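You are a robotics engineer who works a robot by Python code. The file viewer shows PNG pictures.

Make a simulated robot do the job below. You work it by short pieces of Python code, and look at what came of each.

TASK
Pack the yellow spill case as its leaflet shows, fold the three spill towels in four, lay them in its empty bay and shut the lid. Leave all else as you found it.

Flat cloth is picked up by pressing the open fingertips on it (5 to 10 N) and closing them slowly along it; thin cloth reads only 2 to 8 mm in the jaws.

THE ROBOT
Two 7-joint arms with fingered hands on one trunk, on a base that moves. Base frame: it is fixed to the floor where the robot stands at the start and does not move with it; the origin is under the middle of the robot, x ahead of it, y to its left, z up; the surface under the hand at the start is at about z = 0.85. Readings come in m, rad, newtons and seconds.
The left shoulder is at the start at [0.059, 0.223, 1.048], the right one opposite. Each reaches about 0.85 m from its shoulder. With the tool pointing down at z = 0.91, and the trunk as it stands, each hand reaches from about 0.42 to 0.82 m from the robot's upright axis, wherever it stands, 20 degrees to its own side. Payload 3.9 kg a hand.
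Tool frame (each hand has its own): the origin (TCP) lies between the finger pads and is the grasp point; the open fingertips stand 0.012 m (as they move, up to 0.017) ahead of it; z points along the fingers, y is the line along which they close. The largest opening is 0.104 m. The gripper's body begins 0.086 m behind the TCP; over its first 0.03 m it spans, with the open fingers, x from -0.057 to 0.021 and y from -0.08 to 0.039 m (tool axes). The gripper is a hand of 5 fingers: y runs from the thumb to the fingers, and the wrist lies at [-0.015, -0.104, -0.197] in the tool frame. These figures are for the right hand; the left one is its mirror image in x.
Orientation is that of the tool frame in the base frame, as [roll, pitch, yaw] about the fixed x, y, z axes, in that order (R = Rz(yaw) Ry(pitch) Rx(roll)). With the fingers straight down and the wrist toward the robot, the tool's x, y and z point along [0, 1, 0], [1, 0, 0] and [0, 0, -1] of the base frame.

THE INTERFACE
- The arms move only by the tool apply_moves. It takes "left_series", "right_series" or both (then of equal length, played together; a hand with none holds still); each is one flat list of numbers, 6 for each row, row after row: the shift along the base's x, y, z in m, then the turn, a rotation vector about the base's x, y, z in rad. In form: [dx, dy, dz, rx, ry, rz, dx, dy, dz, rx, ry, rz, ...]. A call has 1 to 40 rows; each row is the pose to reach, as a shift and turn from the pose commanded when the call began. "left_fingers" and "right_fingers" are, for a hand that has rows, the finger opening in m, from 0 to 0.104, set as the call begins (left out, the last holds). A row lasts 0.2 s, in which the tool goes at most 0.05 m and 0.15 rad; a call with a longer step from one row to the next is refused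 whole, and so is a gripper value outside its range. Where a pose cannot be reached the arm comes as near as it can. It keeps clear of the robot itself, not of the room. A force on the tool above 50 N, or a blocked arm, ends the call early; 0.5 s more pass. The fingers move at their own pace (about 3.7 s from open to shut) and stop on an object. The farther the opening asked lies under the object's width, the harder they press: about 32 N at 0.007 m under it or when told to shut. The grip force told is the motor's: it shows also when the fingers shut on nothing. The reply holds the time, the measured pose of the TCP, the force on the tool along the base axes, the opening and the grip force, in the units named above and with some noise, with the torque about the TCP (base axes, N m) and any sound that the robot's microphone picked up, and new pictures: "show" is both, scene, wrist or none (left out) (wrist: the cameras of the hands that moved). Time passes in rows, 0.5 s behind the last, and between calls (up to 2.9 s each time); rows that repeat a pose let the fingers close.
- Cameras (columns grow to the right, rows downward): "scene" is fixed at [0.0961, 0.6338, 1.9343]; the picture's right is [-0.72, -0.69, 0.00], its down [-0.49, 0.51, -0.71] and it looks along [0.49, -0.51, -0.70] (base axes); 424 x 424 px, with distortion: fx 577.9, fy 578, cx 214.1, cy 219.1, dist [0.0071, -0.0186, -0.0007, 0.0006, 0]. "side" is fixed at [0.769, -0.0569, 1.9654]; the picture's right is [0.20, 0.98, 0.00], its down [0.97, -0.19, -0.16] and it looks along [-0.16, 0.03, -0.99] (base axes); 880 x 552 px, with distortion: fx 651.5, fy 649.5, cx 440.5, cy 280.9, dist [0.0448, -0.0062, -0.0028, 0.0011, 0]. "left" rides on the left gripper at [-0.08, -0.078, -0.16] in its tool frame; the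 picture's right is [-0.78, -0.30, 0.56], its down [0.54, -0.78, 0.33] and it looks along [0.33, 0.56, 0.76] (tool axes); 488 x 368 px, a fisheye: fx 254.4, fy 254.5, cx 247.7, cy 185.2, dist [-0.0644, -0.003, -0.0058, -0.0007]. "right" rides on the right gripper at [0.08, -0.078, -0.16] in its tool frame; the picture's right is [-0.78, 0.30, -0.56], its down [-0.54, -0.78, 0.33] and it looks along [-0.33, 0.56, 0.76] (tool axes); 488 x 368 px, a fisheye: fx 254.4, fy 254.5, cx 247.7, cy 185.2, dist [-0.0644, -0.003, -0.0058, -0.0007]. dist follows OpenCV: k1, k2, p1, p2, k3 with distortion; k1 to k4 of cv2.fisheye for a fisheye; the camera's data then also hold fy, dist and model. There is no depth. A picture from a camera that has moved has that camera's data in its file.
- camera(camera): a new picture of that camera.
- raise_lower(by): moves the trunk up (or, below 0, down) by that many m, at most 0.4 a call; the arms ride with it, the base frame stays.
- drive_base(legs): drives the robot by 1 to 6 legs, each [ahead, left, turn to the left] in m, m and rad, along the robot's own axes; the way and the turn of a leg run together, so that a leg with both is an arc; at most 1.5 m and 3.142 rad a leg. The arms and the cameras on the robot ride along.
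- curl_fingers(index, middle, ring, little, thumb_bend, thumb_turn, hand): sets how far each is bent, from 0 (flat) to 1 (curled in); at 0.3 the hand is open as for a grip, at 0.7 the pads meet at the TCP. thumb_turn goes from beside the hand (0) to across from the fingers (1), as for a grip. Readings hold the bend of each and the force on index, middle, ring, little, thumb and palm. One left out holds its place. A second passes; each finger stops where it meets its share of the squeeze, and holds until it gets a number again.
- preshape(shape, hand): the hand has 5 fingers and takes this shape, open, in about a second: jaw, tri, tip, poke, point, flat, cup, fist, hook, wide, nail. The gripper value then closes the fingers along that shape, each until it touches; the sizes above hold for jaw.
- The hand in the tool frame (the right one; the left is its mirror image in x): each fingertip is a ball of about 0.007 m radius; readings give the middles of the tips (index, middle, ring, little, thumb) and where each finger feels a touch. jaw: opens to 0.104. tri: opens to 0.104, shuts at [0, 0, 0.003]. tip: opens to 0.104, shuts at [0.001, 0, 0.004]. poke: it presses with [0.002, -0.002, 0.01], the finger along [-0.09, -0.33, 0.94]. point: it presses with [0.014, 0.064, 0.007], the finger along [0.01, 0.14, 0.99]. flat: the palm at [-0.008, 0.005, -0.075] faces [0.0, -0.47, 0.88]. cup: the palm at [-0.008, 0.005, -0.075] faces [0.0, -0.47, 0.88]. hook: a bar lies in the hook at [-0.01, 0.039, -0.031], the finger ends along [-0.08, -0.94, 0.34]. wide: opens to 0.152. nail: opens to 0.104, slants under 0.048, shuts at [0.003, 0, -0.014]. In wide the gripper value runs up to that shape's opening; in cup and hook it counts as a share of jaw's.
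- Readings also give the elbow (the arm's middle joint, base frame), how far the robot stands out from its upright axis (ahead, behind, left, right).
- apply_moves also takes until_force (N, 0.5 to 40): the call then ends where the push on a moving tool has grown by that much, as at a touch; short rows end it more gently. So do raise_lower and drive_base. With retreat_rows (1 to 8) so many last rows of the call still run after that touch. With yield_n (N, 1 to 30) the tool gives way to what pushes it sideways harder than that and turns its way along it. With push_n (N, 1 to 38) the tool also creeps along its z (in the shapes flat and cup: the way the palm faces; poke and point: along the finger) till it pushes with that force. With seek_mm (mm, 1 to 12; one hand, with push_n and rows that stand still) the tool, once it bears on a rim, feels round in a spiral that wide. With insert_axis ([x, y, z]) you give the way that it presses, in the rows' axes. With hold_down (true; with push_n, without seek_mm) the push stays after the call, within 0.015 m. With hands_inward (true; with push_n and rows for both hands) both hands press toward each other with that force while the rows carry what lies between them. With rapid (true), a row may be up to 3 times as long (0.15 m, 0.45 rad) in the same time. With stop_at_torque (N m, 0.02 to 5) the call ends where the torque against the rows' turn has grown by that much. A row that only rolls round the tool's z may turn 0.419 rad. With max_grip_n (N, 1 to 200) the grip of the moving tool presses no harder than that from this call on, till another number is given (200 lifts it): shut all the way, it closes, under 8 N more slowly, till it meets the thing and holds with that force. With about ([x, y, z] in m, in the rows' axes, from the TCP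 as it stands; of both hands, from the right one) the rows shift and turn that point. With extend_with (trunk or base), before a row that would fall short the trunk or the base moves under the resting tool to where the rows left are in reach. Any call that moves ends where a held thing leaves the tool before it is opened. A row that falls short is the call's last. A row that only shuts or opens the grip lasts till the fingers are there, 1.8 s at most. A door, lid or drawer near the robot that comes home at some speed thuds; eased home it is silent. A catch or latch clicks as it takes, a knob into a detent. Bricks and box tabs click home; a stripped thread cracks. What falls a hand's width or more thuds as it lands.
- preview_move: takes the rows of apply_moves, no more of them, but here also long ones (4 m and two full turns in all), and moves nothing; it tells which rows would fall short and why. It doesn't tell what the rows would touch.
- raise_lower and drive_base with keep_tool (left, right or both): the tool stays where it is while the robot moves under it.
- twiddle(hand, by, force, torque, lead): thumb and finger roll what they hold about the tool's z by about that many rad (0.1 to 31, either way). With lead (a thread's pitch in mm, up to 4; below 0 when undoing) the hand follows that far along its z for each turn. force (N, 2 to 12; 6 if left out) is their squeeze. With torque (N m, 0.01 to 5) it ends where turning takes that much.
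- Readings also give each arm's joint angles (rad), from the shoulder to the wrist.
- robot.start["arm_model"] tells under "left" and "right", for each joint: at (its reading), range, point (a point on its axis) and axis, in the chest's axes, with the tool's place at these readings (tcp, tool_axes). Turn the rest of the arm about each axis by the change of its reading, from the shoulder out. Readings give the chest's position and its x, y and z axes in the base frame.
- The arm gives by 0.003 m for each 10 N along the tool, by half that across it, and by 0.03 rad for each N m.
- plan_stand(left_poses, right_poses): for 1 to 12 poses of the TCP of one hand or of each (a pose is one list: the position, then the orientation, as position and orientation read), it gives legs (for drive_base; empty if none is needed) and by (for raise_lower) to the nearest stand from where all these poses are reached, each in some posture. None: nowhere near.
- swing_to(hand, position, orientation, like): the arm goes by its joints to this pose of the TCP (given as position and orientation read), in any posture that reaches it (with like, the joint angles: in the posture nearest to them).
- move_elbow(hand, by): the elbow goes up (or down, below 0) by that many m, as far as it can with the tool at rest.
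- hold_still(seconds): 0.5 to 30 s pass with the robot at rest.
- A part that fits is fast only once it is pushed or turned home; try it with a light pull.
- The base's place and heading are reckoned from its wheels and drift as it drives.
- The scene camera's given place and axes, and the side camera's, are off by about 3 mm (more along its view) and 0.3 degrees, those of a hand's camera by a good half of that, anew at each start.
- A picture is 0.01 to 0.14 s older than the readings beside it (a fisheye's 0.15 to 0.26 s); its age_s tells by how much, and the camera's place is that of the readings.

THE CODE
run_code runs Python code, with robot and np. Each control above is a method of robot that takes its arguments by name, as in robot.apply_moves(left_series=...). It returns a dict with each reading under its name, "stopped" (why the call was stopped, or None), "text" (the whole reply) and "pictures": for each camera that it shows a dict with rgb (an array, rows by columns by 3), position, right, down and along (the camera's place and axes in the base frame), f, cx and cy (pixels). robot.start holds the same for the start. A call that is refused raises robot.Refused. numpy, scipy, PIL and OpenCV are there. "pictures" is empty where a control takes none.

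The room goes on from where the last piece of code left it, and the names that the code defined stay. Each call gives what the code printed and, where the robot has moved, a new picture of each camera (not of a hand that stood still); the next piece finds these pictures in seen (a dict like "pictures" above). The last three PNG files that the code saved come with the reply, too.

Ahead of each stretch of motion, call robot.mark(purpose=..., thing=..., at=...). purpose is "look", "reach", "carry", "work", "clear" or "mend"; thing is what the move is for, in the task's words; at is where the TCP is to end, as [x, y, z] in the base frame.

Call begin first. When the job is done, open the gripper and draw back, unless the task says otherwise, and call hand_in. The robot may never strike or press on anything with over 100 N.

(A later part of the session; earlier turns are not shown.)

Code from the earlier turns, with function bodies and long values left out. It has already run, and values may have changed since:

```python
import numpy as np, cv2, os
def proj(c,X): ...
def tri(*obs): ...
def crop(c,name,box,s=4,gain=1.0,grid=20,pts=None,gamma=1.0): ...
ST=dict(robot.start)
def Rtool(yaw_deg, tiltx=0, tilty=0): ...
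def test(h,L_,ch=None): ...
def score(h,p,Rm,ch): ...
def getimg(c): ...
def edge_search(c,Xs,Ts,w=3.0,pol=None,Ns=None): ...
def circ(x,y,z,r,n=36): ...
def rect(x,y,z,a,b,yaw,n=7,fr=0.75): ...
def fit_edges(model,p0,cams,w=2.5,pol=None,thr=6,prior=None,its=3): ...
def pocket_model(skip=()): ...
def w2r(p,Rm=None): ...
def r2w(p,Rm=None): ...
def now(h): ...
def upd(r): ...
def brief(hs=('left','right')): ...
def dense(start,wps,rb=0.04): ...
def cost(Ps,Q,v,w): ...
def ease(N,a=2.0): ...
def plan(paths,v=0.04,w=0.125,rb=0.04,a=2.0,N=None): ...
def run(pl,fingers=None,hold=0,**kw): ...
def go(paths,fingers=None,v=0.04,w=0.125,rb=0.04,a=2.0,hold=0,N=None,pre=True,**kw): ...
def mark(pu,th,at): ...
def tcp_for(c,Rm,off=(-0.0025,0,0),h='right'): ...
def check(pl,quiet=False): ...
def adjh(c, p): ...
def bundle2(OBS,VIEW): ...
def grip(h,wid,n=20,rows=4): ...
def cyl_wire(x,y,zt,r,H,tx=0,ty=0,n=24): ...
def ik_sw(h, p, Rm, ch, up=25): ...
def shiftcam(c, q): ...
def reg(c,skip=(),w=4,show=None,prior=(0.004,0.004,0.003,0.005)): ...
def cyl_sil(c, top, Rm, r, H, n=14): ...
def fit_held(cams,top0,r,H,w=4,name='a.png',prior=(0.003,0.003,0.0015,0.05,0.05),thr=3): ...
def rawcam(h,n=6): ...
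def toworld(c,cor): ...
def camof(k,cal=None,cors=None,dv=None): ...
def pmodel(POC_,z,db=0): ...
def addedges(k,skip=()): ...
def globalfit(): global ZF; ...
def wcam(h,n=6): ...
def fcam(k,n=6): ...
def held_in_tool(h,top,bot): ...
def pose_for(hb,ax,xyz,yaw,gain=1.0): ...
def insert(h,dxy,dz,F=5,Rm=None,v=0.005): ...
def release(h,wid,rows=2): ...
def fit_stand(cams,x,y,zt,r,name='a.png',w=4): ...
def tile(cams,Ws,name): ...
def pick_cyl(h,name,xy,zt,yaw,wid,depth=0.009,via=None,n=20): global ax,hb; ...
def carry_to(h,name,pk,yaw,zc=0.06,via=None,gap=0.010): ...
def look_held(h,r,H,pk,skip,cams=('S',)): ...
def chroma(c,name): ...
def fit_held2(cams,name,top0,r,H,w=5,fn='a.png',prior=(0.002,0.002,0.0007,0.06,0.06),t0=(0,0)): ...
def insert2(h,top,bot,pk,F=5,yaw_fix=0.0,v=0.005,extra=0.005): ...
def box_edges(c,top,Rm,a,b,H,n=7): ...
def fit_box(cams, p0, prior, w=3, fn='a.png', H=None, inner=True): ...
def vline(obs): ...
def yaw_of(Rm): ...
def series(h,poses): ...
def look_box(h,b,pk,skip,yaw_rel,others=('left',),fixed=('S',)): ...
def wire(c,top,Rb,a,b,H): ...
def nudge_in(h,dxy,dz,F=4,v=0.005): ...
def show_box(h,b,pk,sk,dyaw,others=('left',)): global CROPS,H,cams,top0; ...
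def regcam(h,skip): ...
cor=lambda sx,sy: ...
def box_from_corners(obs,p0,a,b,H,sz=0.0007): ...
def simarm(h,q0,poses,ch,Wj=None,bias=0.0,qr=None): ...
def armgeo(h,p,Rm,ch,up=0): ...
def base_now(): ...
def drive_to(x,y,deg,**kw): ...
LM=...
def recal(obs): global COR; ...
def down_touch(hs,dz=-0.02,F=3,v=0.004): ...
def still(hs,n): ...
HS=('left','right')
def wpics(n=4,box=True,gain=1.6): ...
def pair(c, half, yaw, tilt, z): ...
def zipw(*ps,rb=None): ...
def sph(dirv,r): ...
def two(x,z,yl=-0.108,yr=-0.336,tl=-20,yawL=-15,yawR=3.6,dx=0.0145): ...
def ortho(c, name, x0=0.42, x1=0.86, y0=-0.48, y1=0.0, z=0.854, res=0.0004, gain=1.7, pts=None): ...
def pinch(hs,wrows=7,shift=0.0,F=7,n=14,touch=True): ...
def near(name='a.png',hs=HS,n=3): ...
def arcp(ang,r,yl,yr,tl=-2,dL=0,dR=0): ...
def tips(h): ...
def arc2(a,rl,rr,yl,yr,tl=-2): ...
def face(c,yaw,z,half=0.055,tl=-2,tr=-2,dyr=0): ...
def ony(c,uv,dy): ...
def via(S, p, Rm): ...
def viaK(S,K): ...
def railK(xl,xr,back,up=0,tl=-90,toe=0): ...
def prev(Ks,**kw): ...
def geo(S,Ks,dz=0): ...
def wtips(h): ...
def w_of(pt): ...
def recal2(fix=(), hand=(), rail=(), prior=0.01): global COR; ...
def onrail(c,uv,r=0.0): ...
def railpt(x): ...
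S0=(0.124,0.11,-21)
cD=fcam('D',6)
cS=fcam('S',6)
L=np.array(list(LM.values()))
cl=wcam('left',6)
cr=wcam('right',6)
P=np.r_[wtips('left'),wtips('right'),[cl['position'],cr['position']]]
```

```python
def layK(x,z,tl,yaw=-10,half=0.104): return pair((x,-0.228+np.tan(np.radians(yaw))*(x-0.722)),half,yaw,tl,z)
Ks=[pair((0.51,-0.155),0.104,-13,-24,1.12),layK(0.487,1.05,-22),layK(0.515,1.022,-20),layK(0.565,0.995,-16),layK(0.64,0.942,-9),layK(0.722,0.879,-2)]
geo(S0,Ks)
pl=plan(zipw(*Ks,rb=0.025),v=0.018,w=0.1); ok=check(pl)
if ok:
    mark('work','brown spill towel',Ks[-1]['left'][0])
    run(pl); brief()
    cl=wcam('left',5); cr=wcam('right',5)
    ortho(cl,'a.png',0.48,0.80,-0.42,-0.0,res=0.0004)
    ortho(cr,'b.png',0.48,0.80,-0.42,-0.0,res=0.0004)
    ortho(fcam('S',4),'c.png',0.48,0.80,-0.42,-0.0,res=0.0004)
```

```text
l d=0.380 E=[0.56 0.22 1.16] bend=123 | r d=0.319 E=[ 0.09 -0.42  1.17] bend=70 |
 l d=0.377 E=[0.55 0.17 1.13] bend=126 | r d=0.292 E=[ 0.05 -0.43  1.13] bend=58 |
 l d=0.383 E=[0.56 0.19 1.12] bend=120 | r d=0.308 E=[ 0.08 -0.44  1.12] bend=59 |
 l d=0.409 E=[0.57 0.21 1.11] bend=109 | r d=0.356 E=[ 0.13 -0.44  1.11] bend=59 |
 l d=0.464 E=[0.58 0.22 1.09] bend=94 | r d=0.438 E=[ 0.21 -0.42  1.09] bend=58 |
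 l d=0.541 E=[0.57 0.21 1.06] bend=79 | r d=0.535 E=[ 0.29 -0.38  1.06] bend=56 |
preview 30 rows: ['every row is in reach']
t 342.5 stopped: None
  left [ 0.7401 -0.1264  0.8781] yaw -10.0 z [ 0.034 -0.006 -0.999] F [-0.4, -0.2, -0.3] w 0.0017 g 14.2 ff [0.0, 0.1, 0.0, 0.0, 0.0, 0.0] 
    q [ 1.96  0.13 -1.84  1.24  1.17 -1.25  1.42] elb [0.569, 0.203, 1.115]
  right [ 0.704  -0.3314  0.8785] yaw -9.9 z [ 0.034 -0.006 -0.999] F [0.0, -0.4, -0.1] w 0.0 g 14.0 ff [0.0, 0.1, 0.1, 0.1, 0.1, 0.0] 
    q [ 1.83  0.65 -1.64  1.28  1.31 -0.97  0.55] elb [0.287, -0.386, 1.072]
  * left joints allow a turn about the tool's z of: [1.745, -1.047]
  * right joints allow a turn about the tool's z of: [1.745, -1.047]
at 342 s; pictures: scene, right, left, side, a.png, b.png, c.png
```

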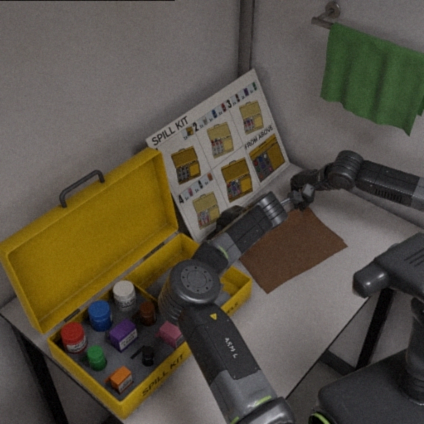

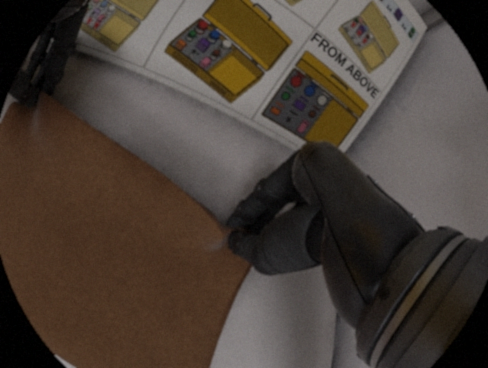

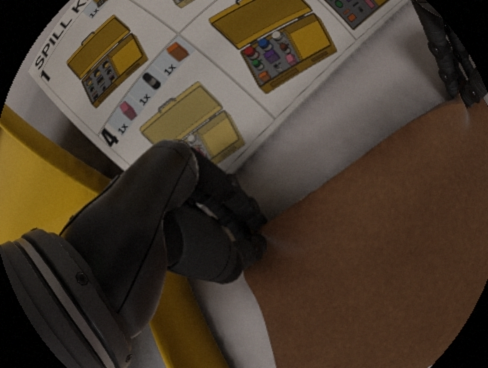

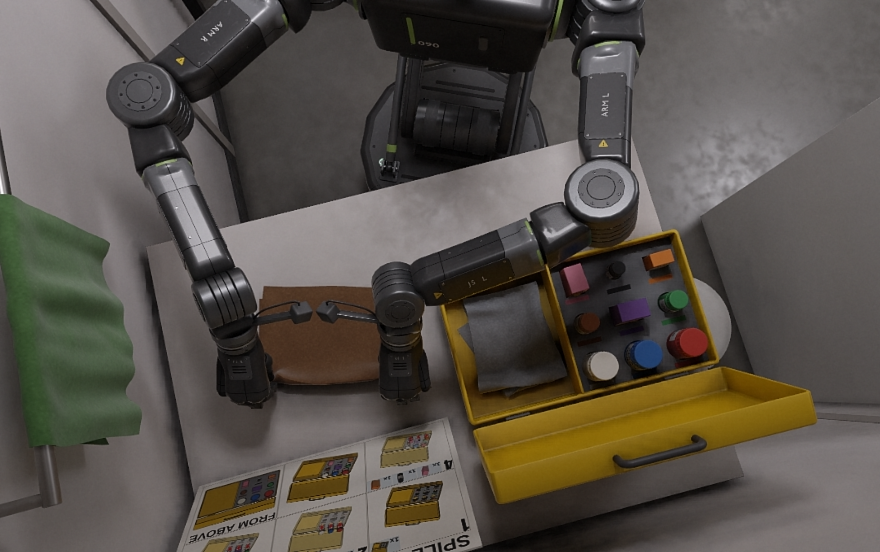

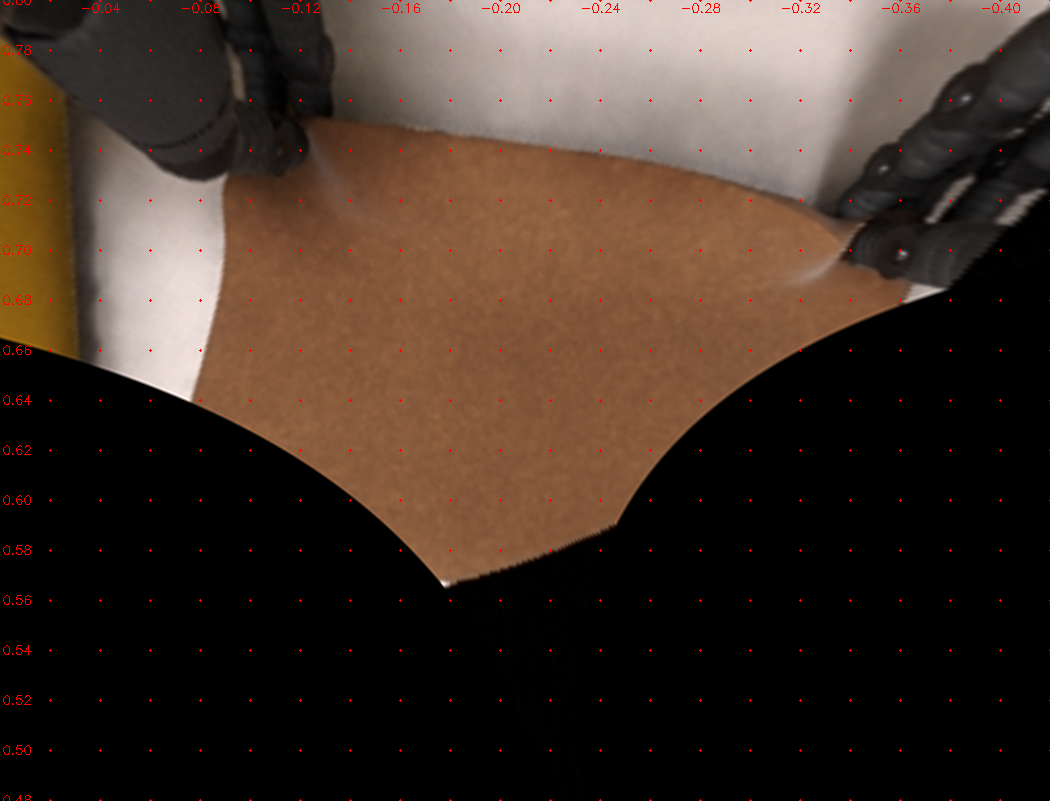

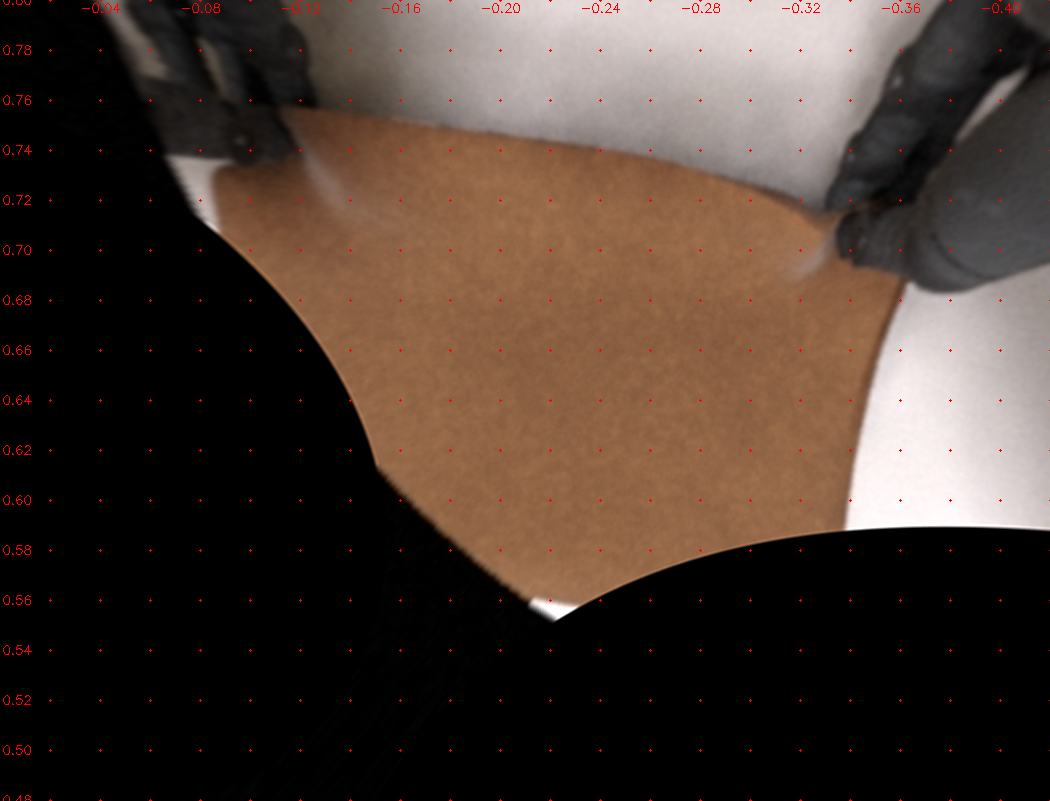

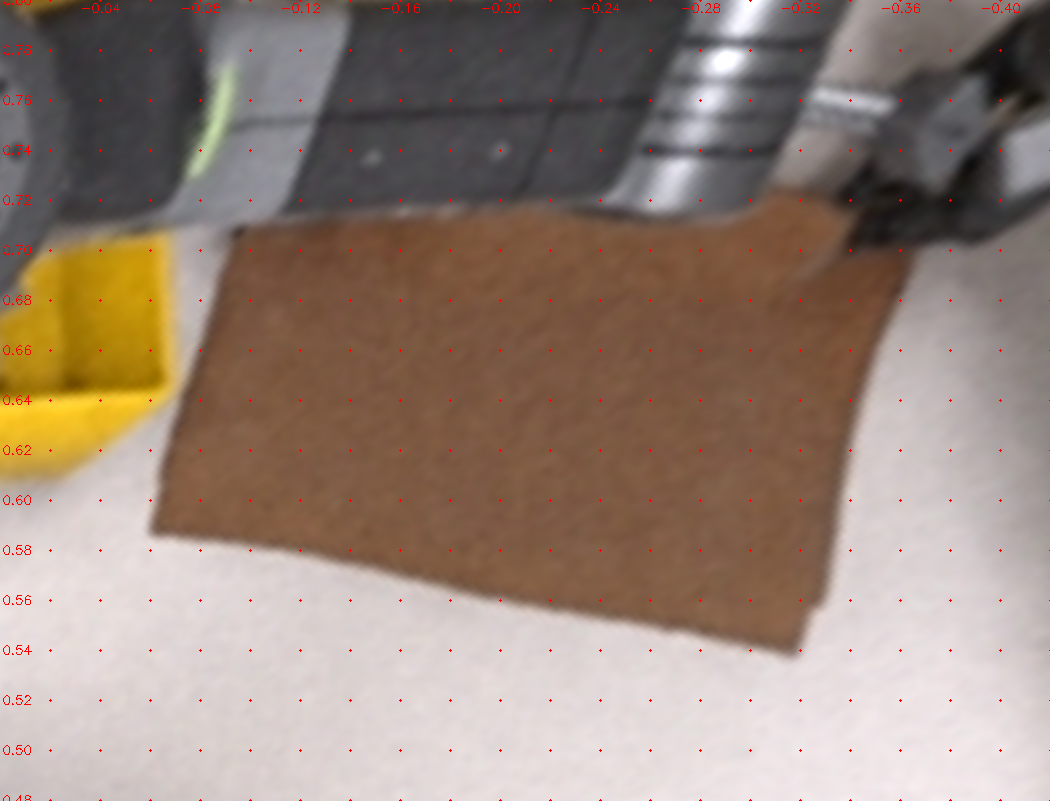

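```python
mark('clear','brown spill towel',layK(0.73,0.94,-2)['left'][0])
d10=np.array([np.cos(np.radians(-10)),np.sin(np.radians(-10)),0])
pl={h:[(now(h)[0]+d10*0.002*(i+1),now(h)[1]) for i in range(5)] for h in HS}
run(pl,{'left':0.03,'right':0.03})
K={'left':(np.array([0.735,-0.135,0.94]),Rtool(-30,-2)),'right':(np.array([0.665,-0.325,0.945]),Rtool(5,-2))}
go(zipw(layK(0.735,0.91,-2),K),{'left':0.04,'right':0.04},v=0.025); brief()
cl=wcam('left',5); cr=wcam('right',5)
ortho(cl,'a.png',0.48,0.80,-0.42,-0.0,res=0.0004)
ortho(cr,'b.png',0.48,0.80,-0.42,-0.0,res=0.0004)
ortho(fcam('D',4),'c.png',0.48,0.80,-0.42,-0.0,res=0.0004)
```

```text
t 345.6 stopped: None
  left [ 0.7357 -0.1349  0.9405] yaw -30.0 z [ 0.033 -0.011 -0.999] F [-0.4, 0.0, -0.3] w 0.0397 g 0.0 ff [0.1, 0.0, 0.0, 0.0, 0.0, 0.0] 
    q [ 2.01  0.2  -1.73  1.26  1.29 -1.14  1.  ] elb [0.57, 0.228, 1.135]
  right [ 0.6651 -0.3254  0.945 ] yaw 4.8 z [ 0.039  0.001 -0.999] F [0.1, -0.6, -0.3] w 0.0391 g 0.0 ff [0.1, 0.1, 0.0, 0.0, 0.0, 0.0] 
    q [ 1.9   0.76 -1.54  1.38  1.52 -1.05  0.2 ] elb [0.253, -0.404, 1.091]
  * left joints allow a turn about the tool's z of: [1.396, -1.222]
  * right joints allow a turn about the tool's z of: [2.269, -1.222]
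at 346 s; pictures: scene, right, left, side, a.png, b.png, c.png
```

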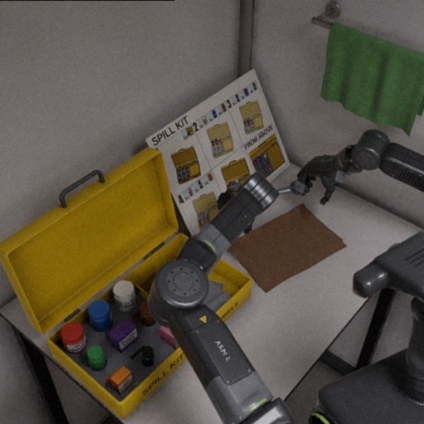

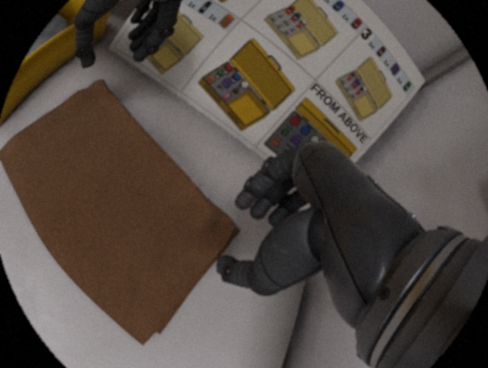

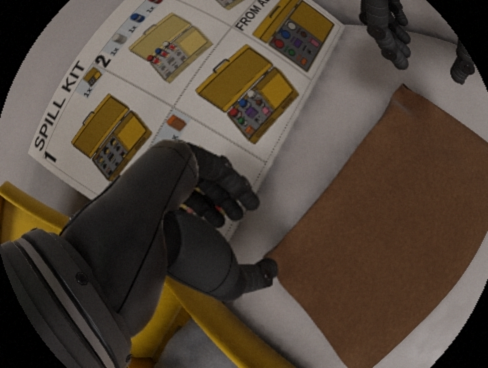

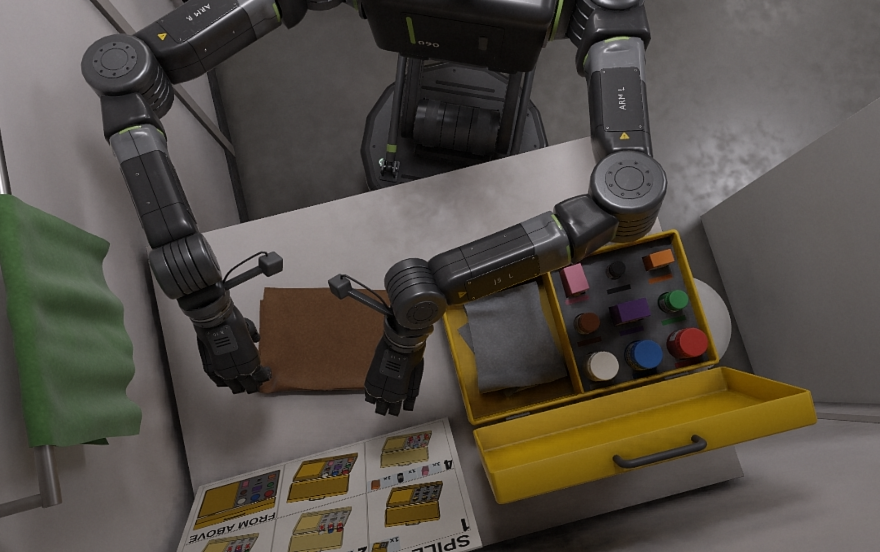

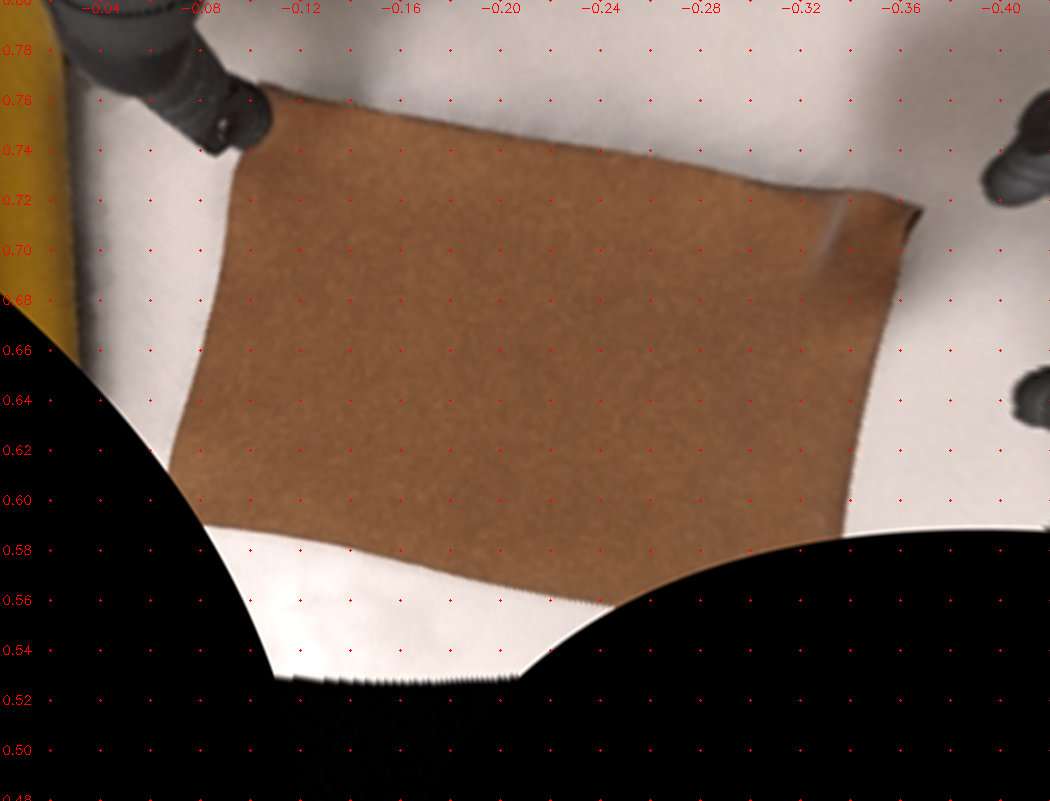

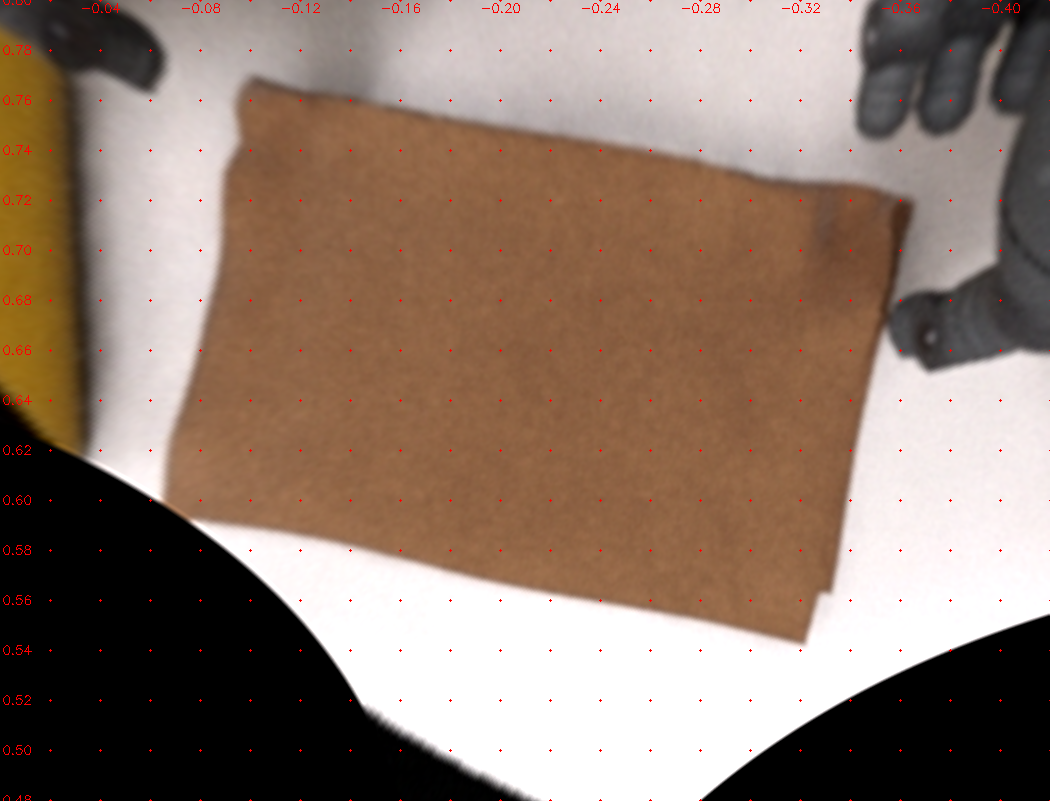

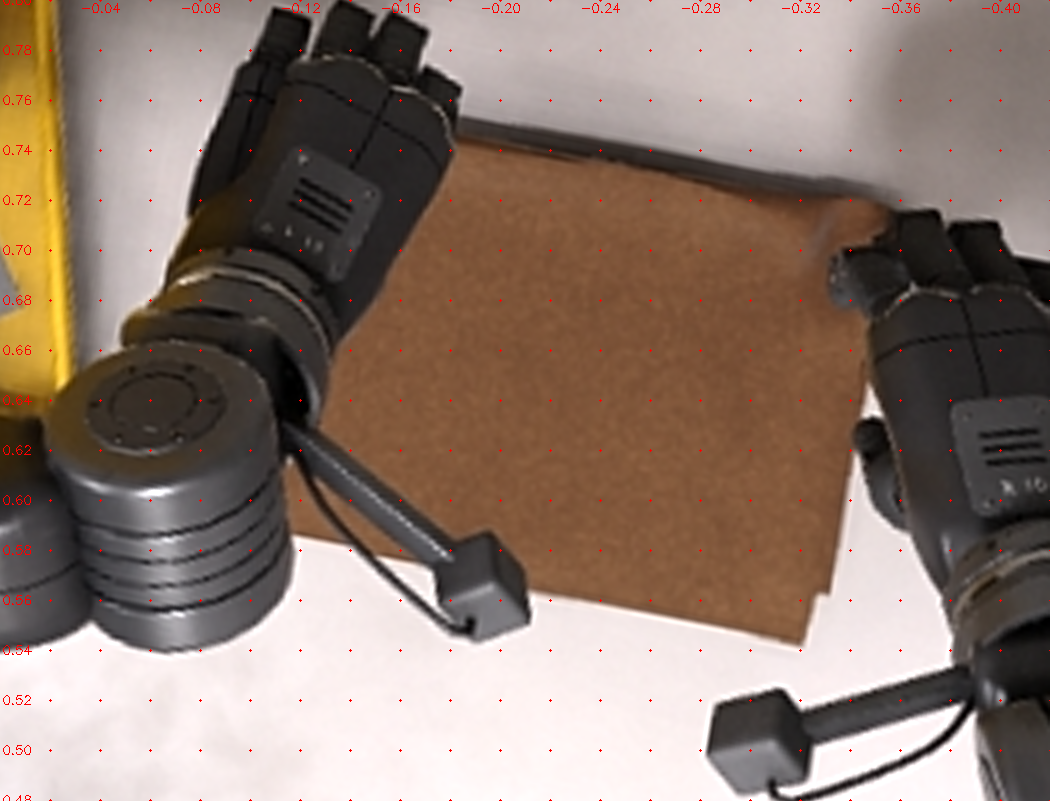

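```python
mark('mend','grey spill towel',[0.726,0.009,0.87])
W={'left':[(np.array([0.728,-0.09,0.965]),Rtool(-15,-2)),(np.array([0.726,0.009,0.955]),Rtool(12,-1.5))],
   'right':[(np.array([0.60,-0.28,0.945]),Rtool(45,-2))]}
pl=plan(W,v=0.03,w=0.13); print(check(pl)); run(pl,{'left':0.06})
r=upd(robot.preshape(shape='tip',hand='left')); print(np.array(ST['left_fingertips']),ST['left_gripper_width'])
brief()
cl=wcam('left',6); cD=fcam('D',5)
ortho(cl,'a.png',0.60,0.85,-0.06,0.17,z=0.861,res=0.0003,gain=2.2)
ortho(cD,'b.png',0.60,0.85,-0.06,0.17,z=0.861,res=0.0003,gain=2.2)
```

```text
preview 8 rows: ['every row is in reach']
True
[[-0.0001  0.0579  0.0033]
 [ 0.0089 -0.0051 -0.0419]
 [ 0.0254 -0.0075 -0.0517]
 [ 0.0368 -0.0096 -0.0572]
 [ 0.0005 -0.0593  0.0018]] 0.1021
t 348.5 stopped: None
  left [0.7258 0.0093 0.9547] yaw 11.9 z [ 0.029  0.004 -1.   ] F [-0.3, -0.2, 0.1] w 0.1021 g 0.1 ff [0.0, 0.0, 0.0, 0.0, 0.1, 0.0] 
    q [ 2.14  0.42 -1.81  1.6   1.26 -1.58  1.71] elb [0.568, 0.302, 1.166]
  right [ 0.5994 -0.279   0.9454] yaw 45.1 z [ 0.022  0.025 -0.999] F [0.1, -0.6, -0.3] w 0.0391 g 0.1 ff [0.0, 0.0, 0.0, 0.0, 0.0, 0.0] 
    q [ 1.81  0.83 -1.39  1.43  1.94 -1.22 -0.57] elb [0.234, -0.416, 1.07]
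at 349 s; pictures: scene, right, left, side, a.png, b.png
```

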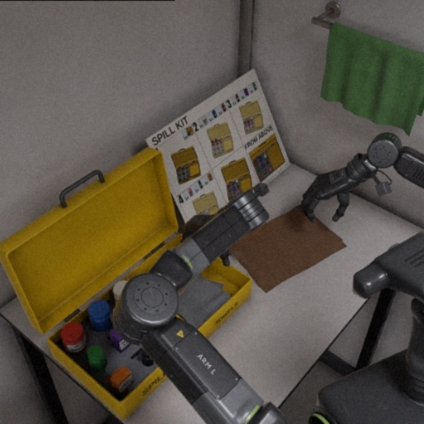

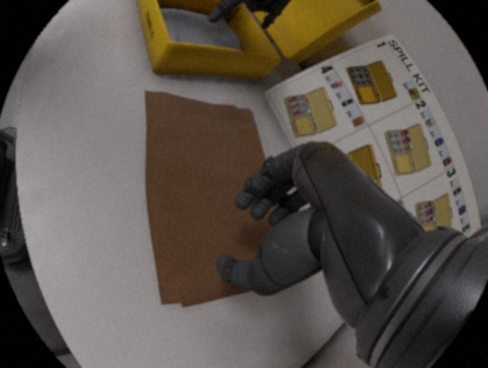

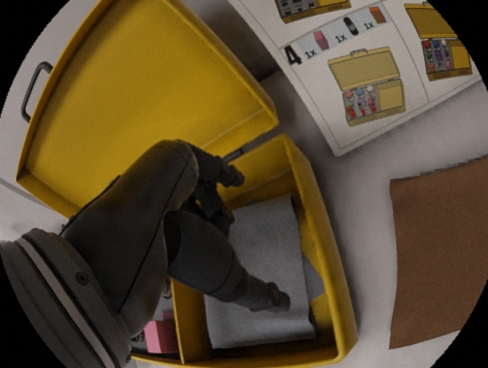

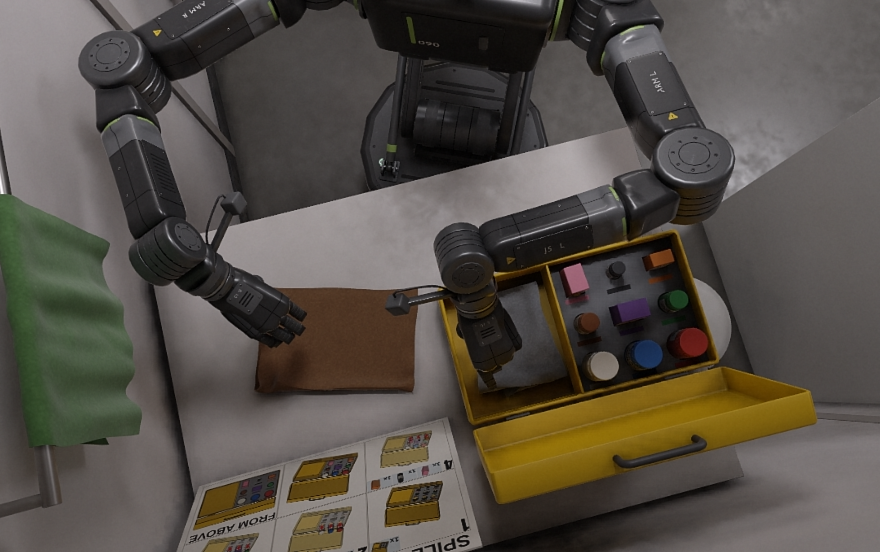

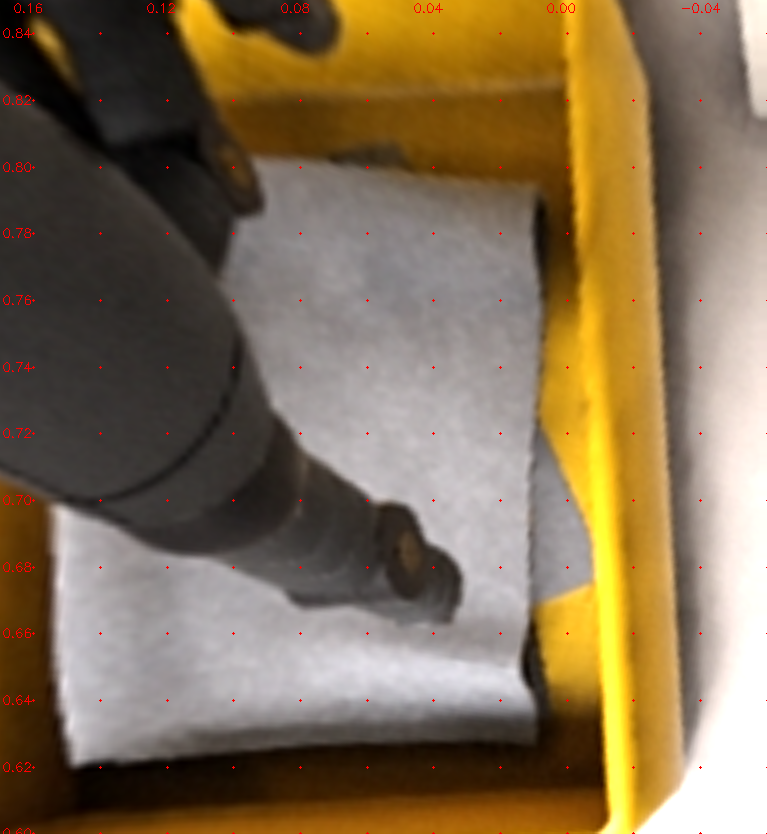

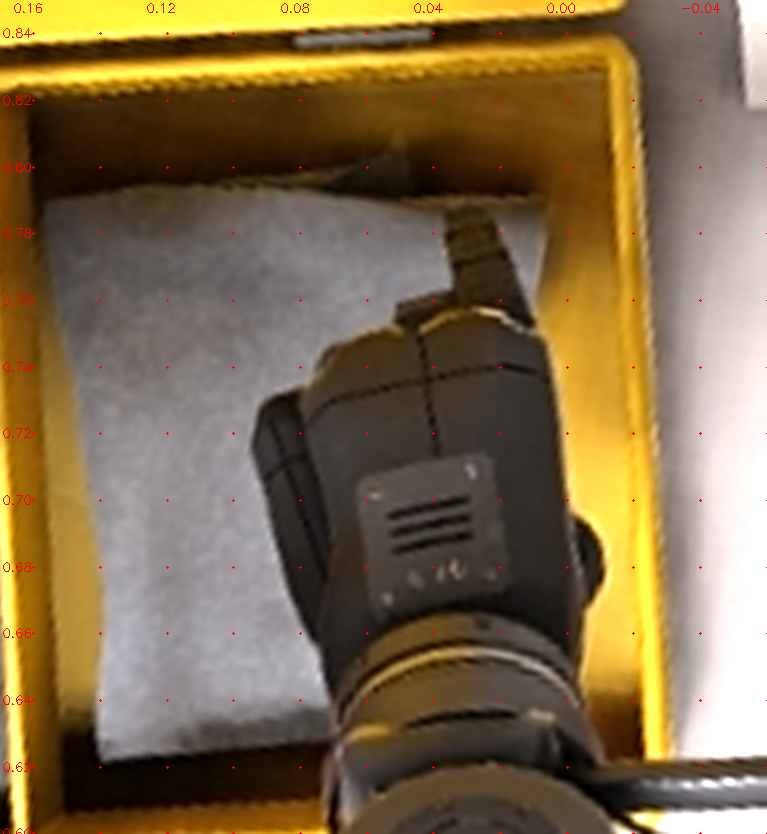

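```python
Rf=Rtool(12,-1.5); Pf=np.array([0.7255,0.009,0.885])
go({'left':[(Pf,Rf)]},{'left':0.06},v=0.01,until_force=5,pre=False); brief('left'); print(np.array(ST['left_fingertips'])[[0,4]])
if ST['stopped'] is None:
    down_touch(['left'],-0.024,2.5)
    run(still(['left'],3),push_n=4); brief('left')
    cl=wcam('left',5); crop(cl,'a.png',(170,130,400,368),4,2.2,0)
    run(still(['left'],9),{'left':0.10},push_n=4); brief('left')
    cl=wcam('left',5); crop(cl,'b.png',(170,130,400,368),4,2.2,0)
    ortho(fcam('D',5),'c.png',0.60,0.85,-0.06,0.17,z=0.861,res=0.0003,gain=2.2)
```

```text
t 352.0 stopped: None
  left [0.726  0.0092 0.8848] yaw 11.9 z [ 0.027  0.004 -1.   ] F [-0.4, -0.1, 0.0] w 0.0609 g 0.0 ff [0.0, 0.1, 0.0, 0.0, 0.1, 0.0] 
    q [ 2.06  0.41 -1.9   1.64  1.18 -1.5   1.82] elb [0.577, 0.297, 1.139]
  * left joints allow a turn about the tool's z of: [3.142, -1.745]
[[-0.0003  0.0366  0.0037]
 [ 0.0002 -0.0384  0.0026]]
t 353.7 stopped: stopped in row 6 (left hand): the force on the tool changed by as much as was asked; the commanded pose now lies on the row's line, as far along as the tool got
  left [0.7257 0.0088 0.8689] yaw 11.9 z [ 0.026  0.004 -1.   ] F [-0.4, -0.2, 1.2] w 0.0618 g 0.0 ff [0.1, 0.0, 0.0, 0.0, 0.0, 0.0] 
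    q [ 2.02  0.41 -1.91  1.64  1.15 -1.48  1.84] elb [0.58, 0.296, 1.13]
  * left joints allow a turn about the tool's z of: [3.142, -1.745]
  * stopped in row 6 (left hand): the force on the tool changed by as much as was asked; the commanded pose now lies on the row's line, as far along as the tool got
t 355.0 stopped: None
  left [0.7257 0.009  0.8683] yaw 12.3 z [ 0.023  0.003 -1.   ] F [-1.1, -0.5, 3.9] w 0.0592 g 0.0 ff [0.1, 0.0, 0.0, 0.0, 0.1, 0.1] 
    q [ 2.02  0.41 -1.91  1.64  1.16 -1.49  1.84] elb [0.58, 0.295, 1.129]
  * left joints allow a turn about the tool's z of: [3.142, -1.745]
t 361.7 stopped: None
  left [0.7269 0.0096 0.867 ] yaw 12.1 z [ 0.033  0.005 -0.999] F [0.4, 0.6, 4.6] w 0.0867 g 0.0 ff [0.0, 0.1, 0.1, 0.0, 0.1, 0.0] 
    q [ 2.02  0.41 -1.91  1.64  1.14 -1.49  1.85] elb [0.58, 0.296, 1.1279]
  * left joints allow a turn about the tool's z of: [3.142, -1.745]
at 363 s; pictures: scene, left, side, a.png, b.png, c.png
```

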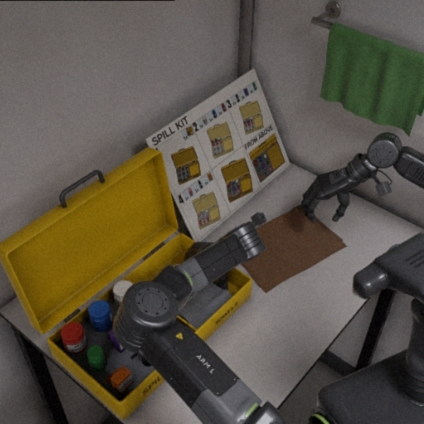

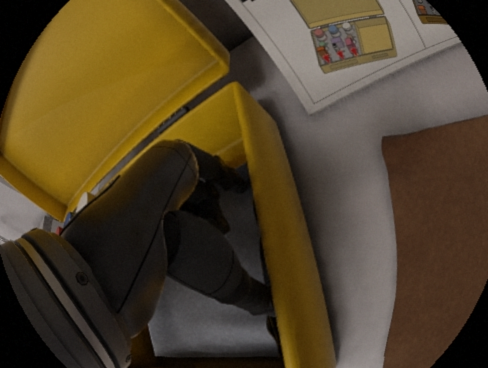

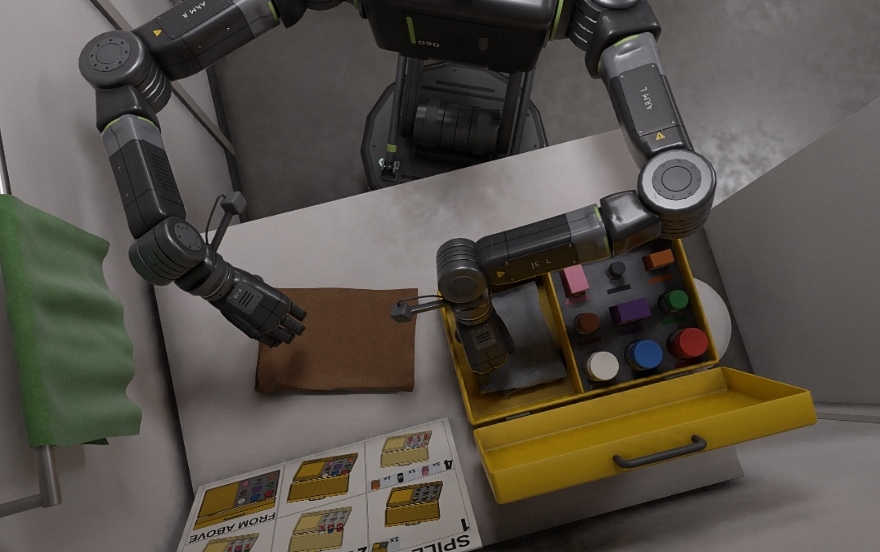

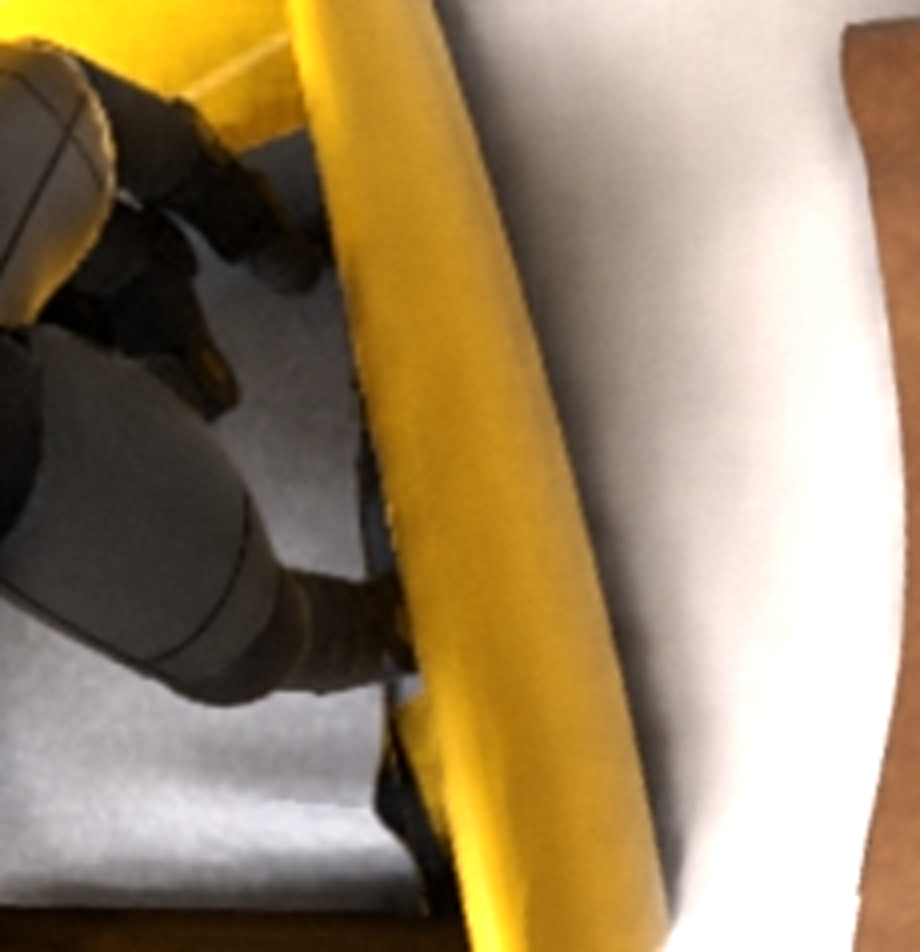

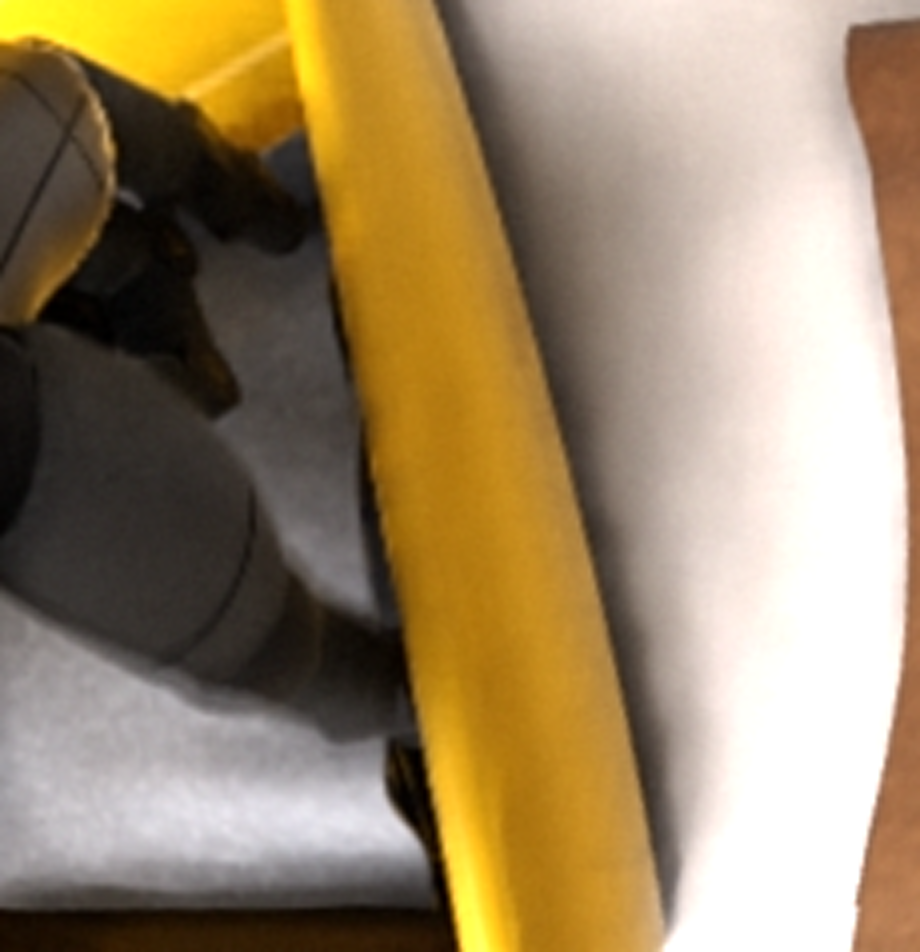

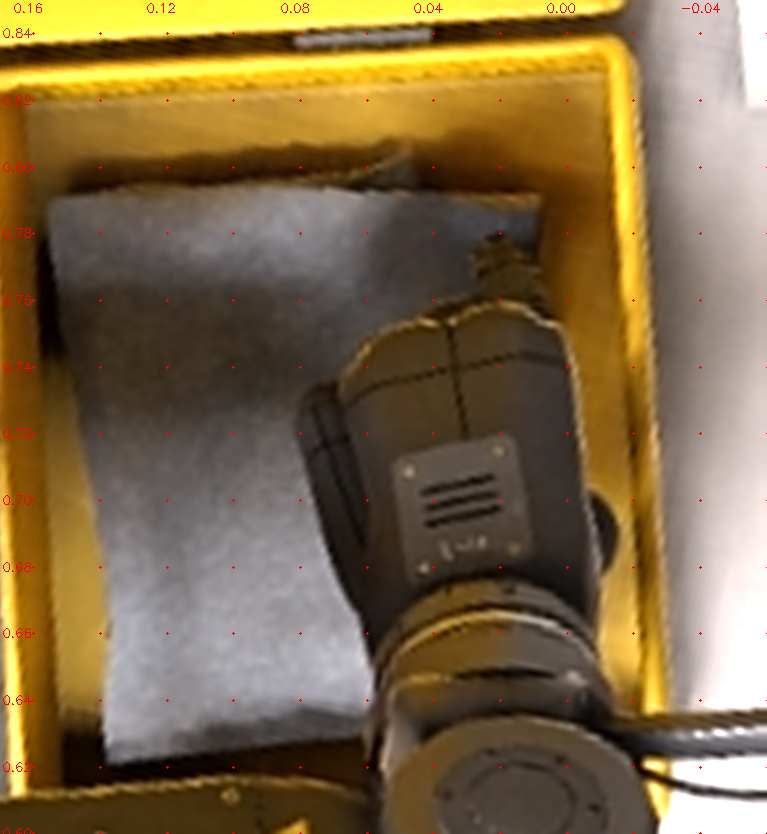

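```python
mark('clear','grey spill towel',[0.726,0.012,0.95])
go({'left':[(np.array([0.727,0.010,0.90]),Rf),(np.array([0.727,0.012,0.955]),Rf)]},v=0.025,pre=False); brief('left')
cl=wcam('left',6); cD=fcam('D',5)
ortho(cl,'a.png',0.60,0.85,-0.06,0.17,z=0.861,res=0.0003,gain=2.2)
ortho(cD,'b.png',0.60,0.85,-0.06,0.17,z=0.861,res=0.0003,gain=2.2)
crop(cl,'c.png',(270,180,370,360),5.5,2.6,0)
```

```text
t 365.1 stopped: None
  left [0.7257 0.0115 0.9525] yaw 12.0 z [ 0.02  0.   -1.  ] F [-0.1, -0.3, -0.2] w 0.0977 g 0.0 ff [0.1, 0.0, 0.0, 0.1, 0.1, 0.0] 
    q [ 2.14  0.42 -1.82  1.6   1.27 -1.58  1.72] elb [0.568, 0.304, 1.166]
  * left joints allow a turn about the tool's z of: [2.967, -1.571]
at 365 s; pictures: scene, left, side, a.png, b.png, c.png
```

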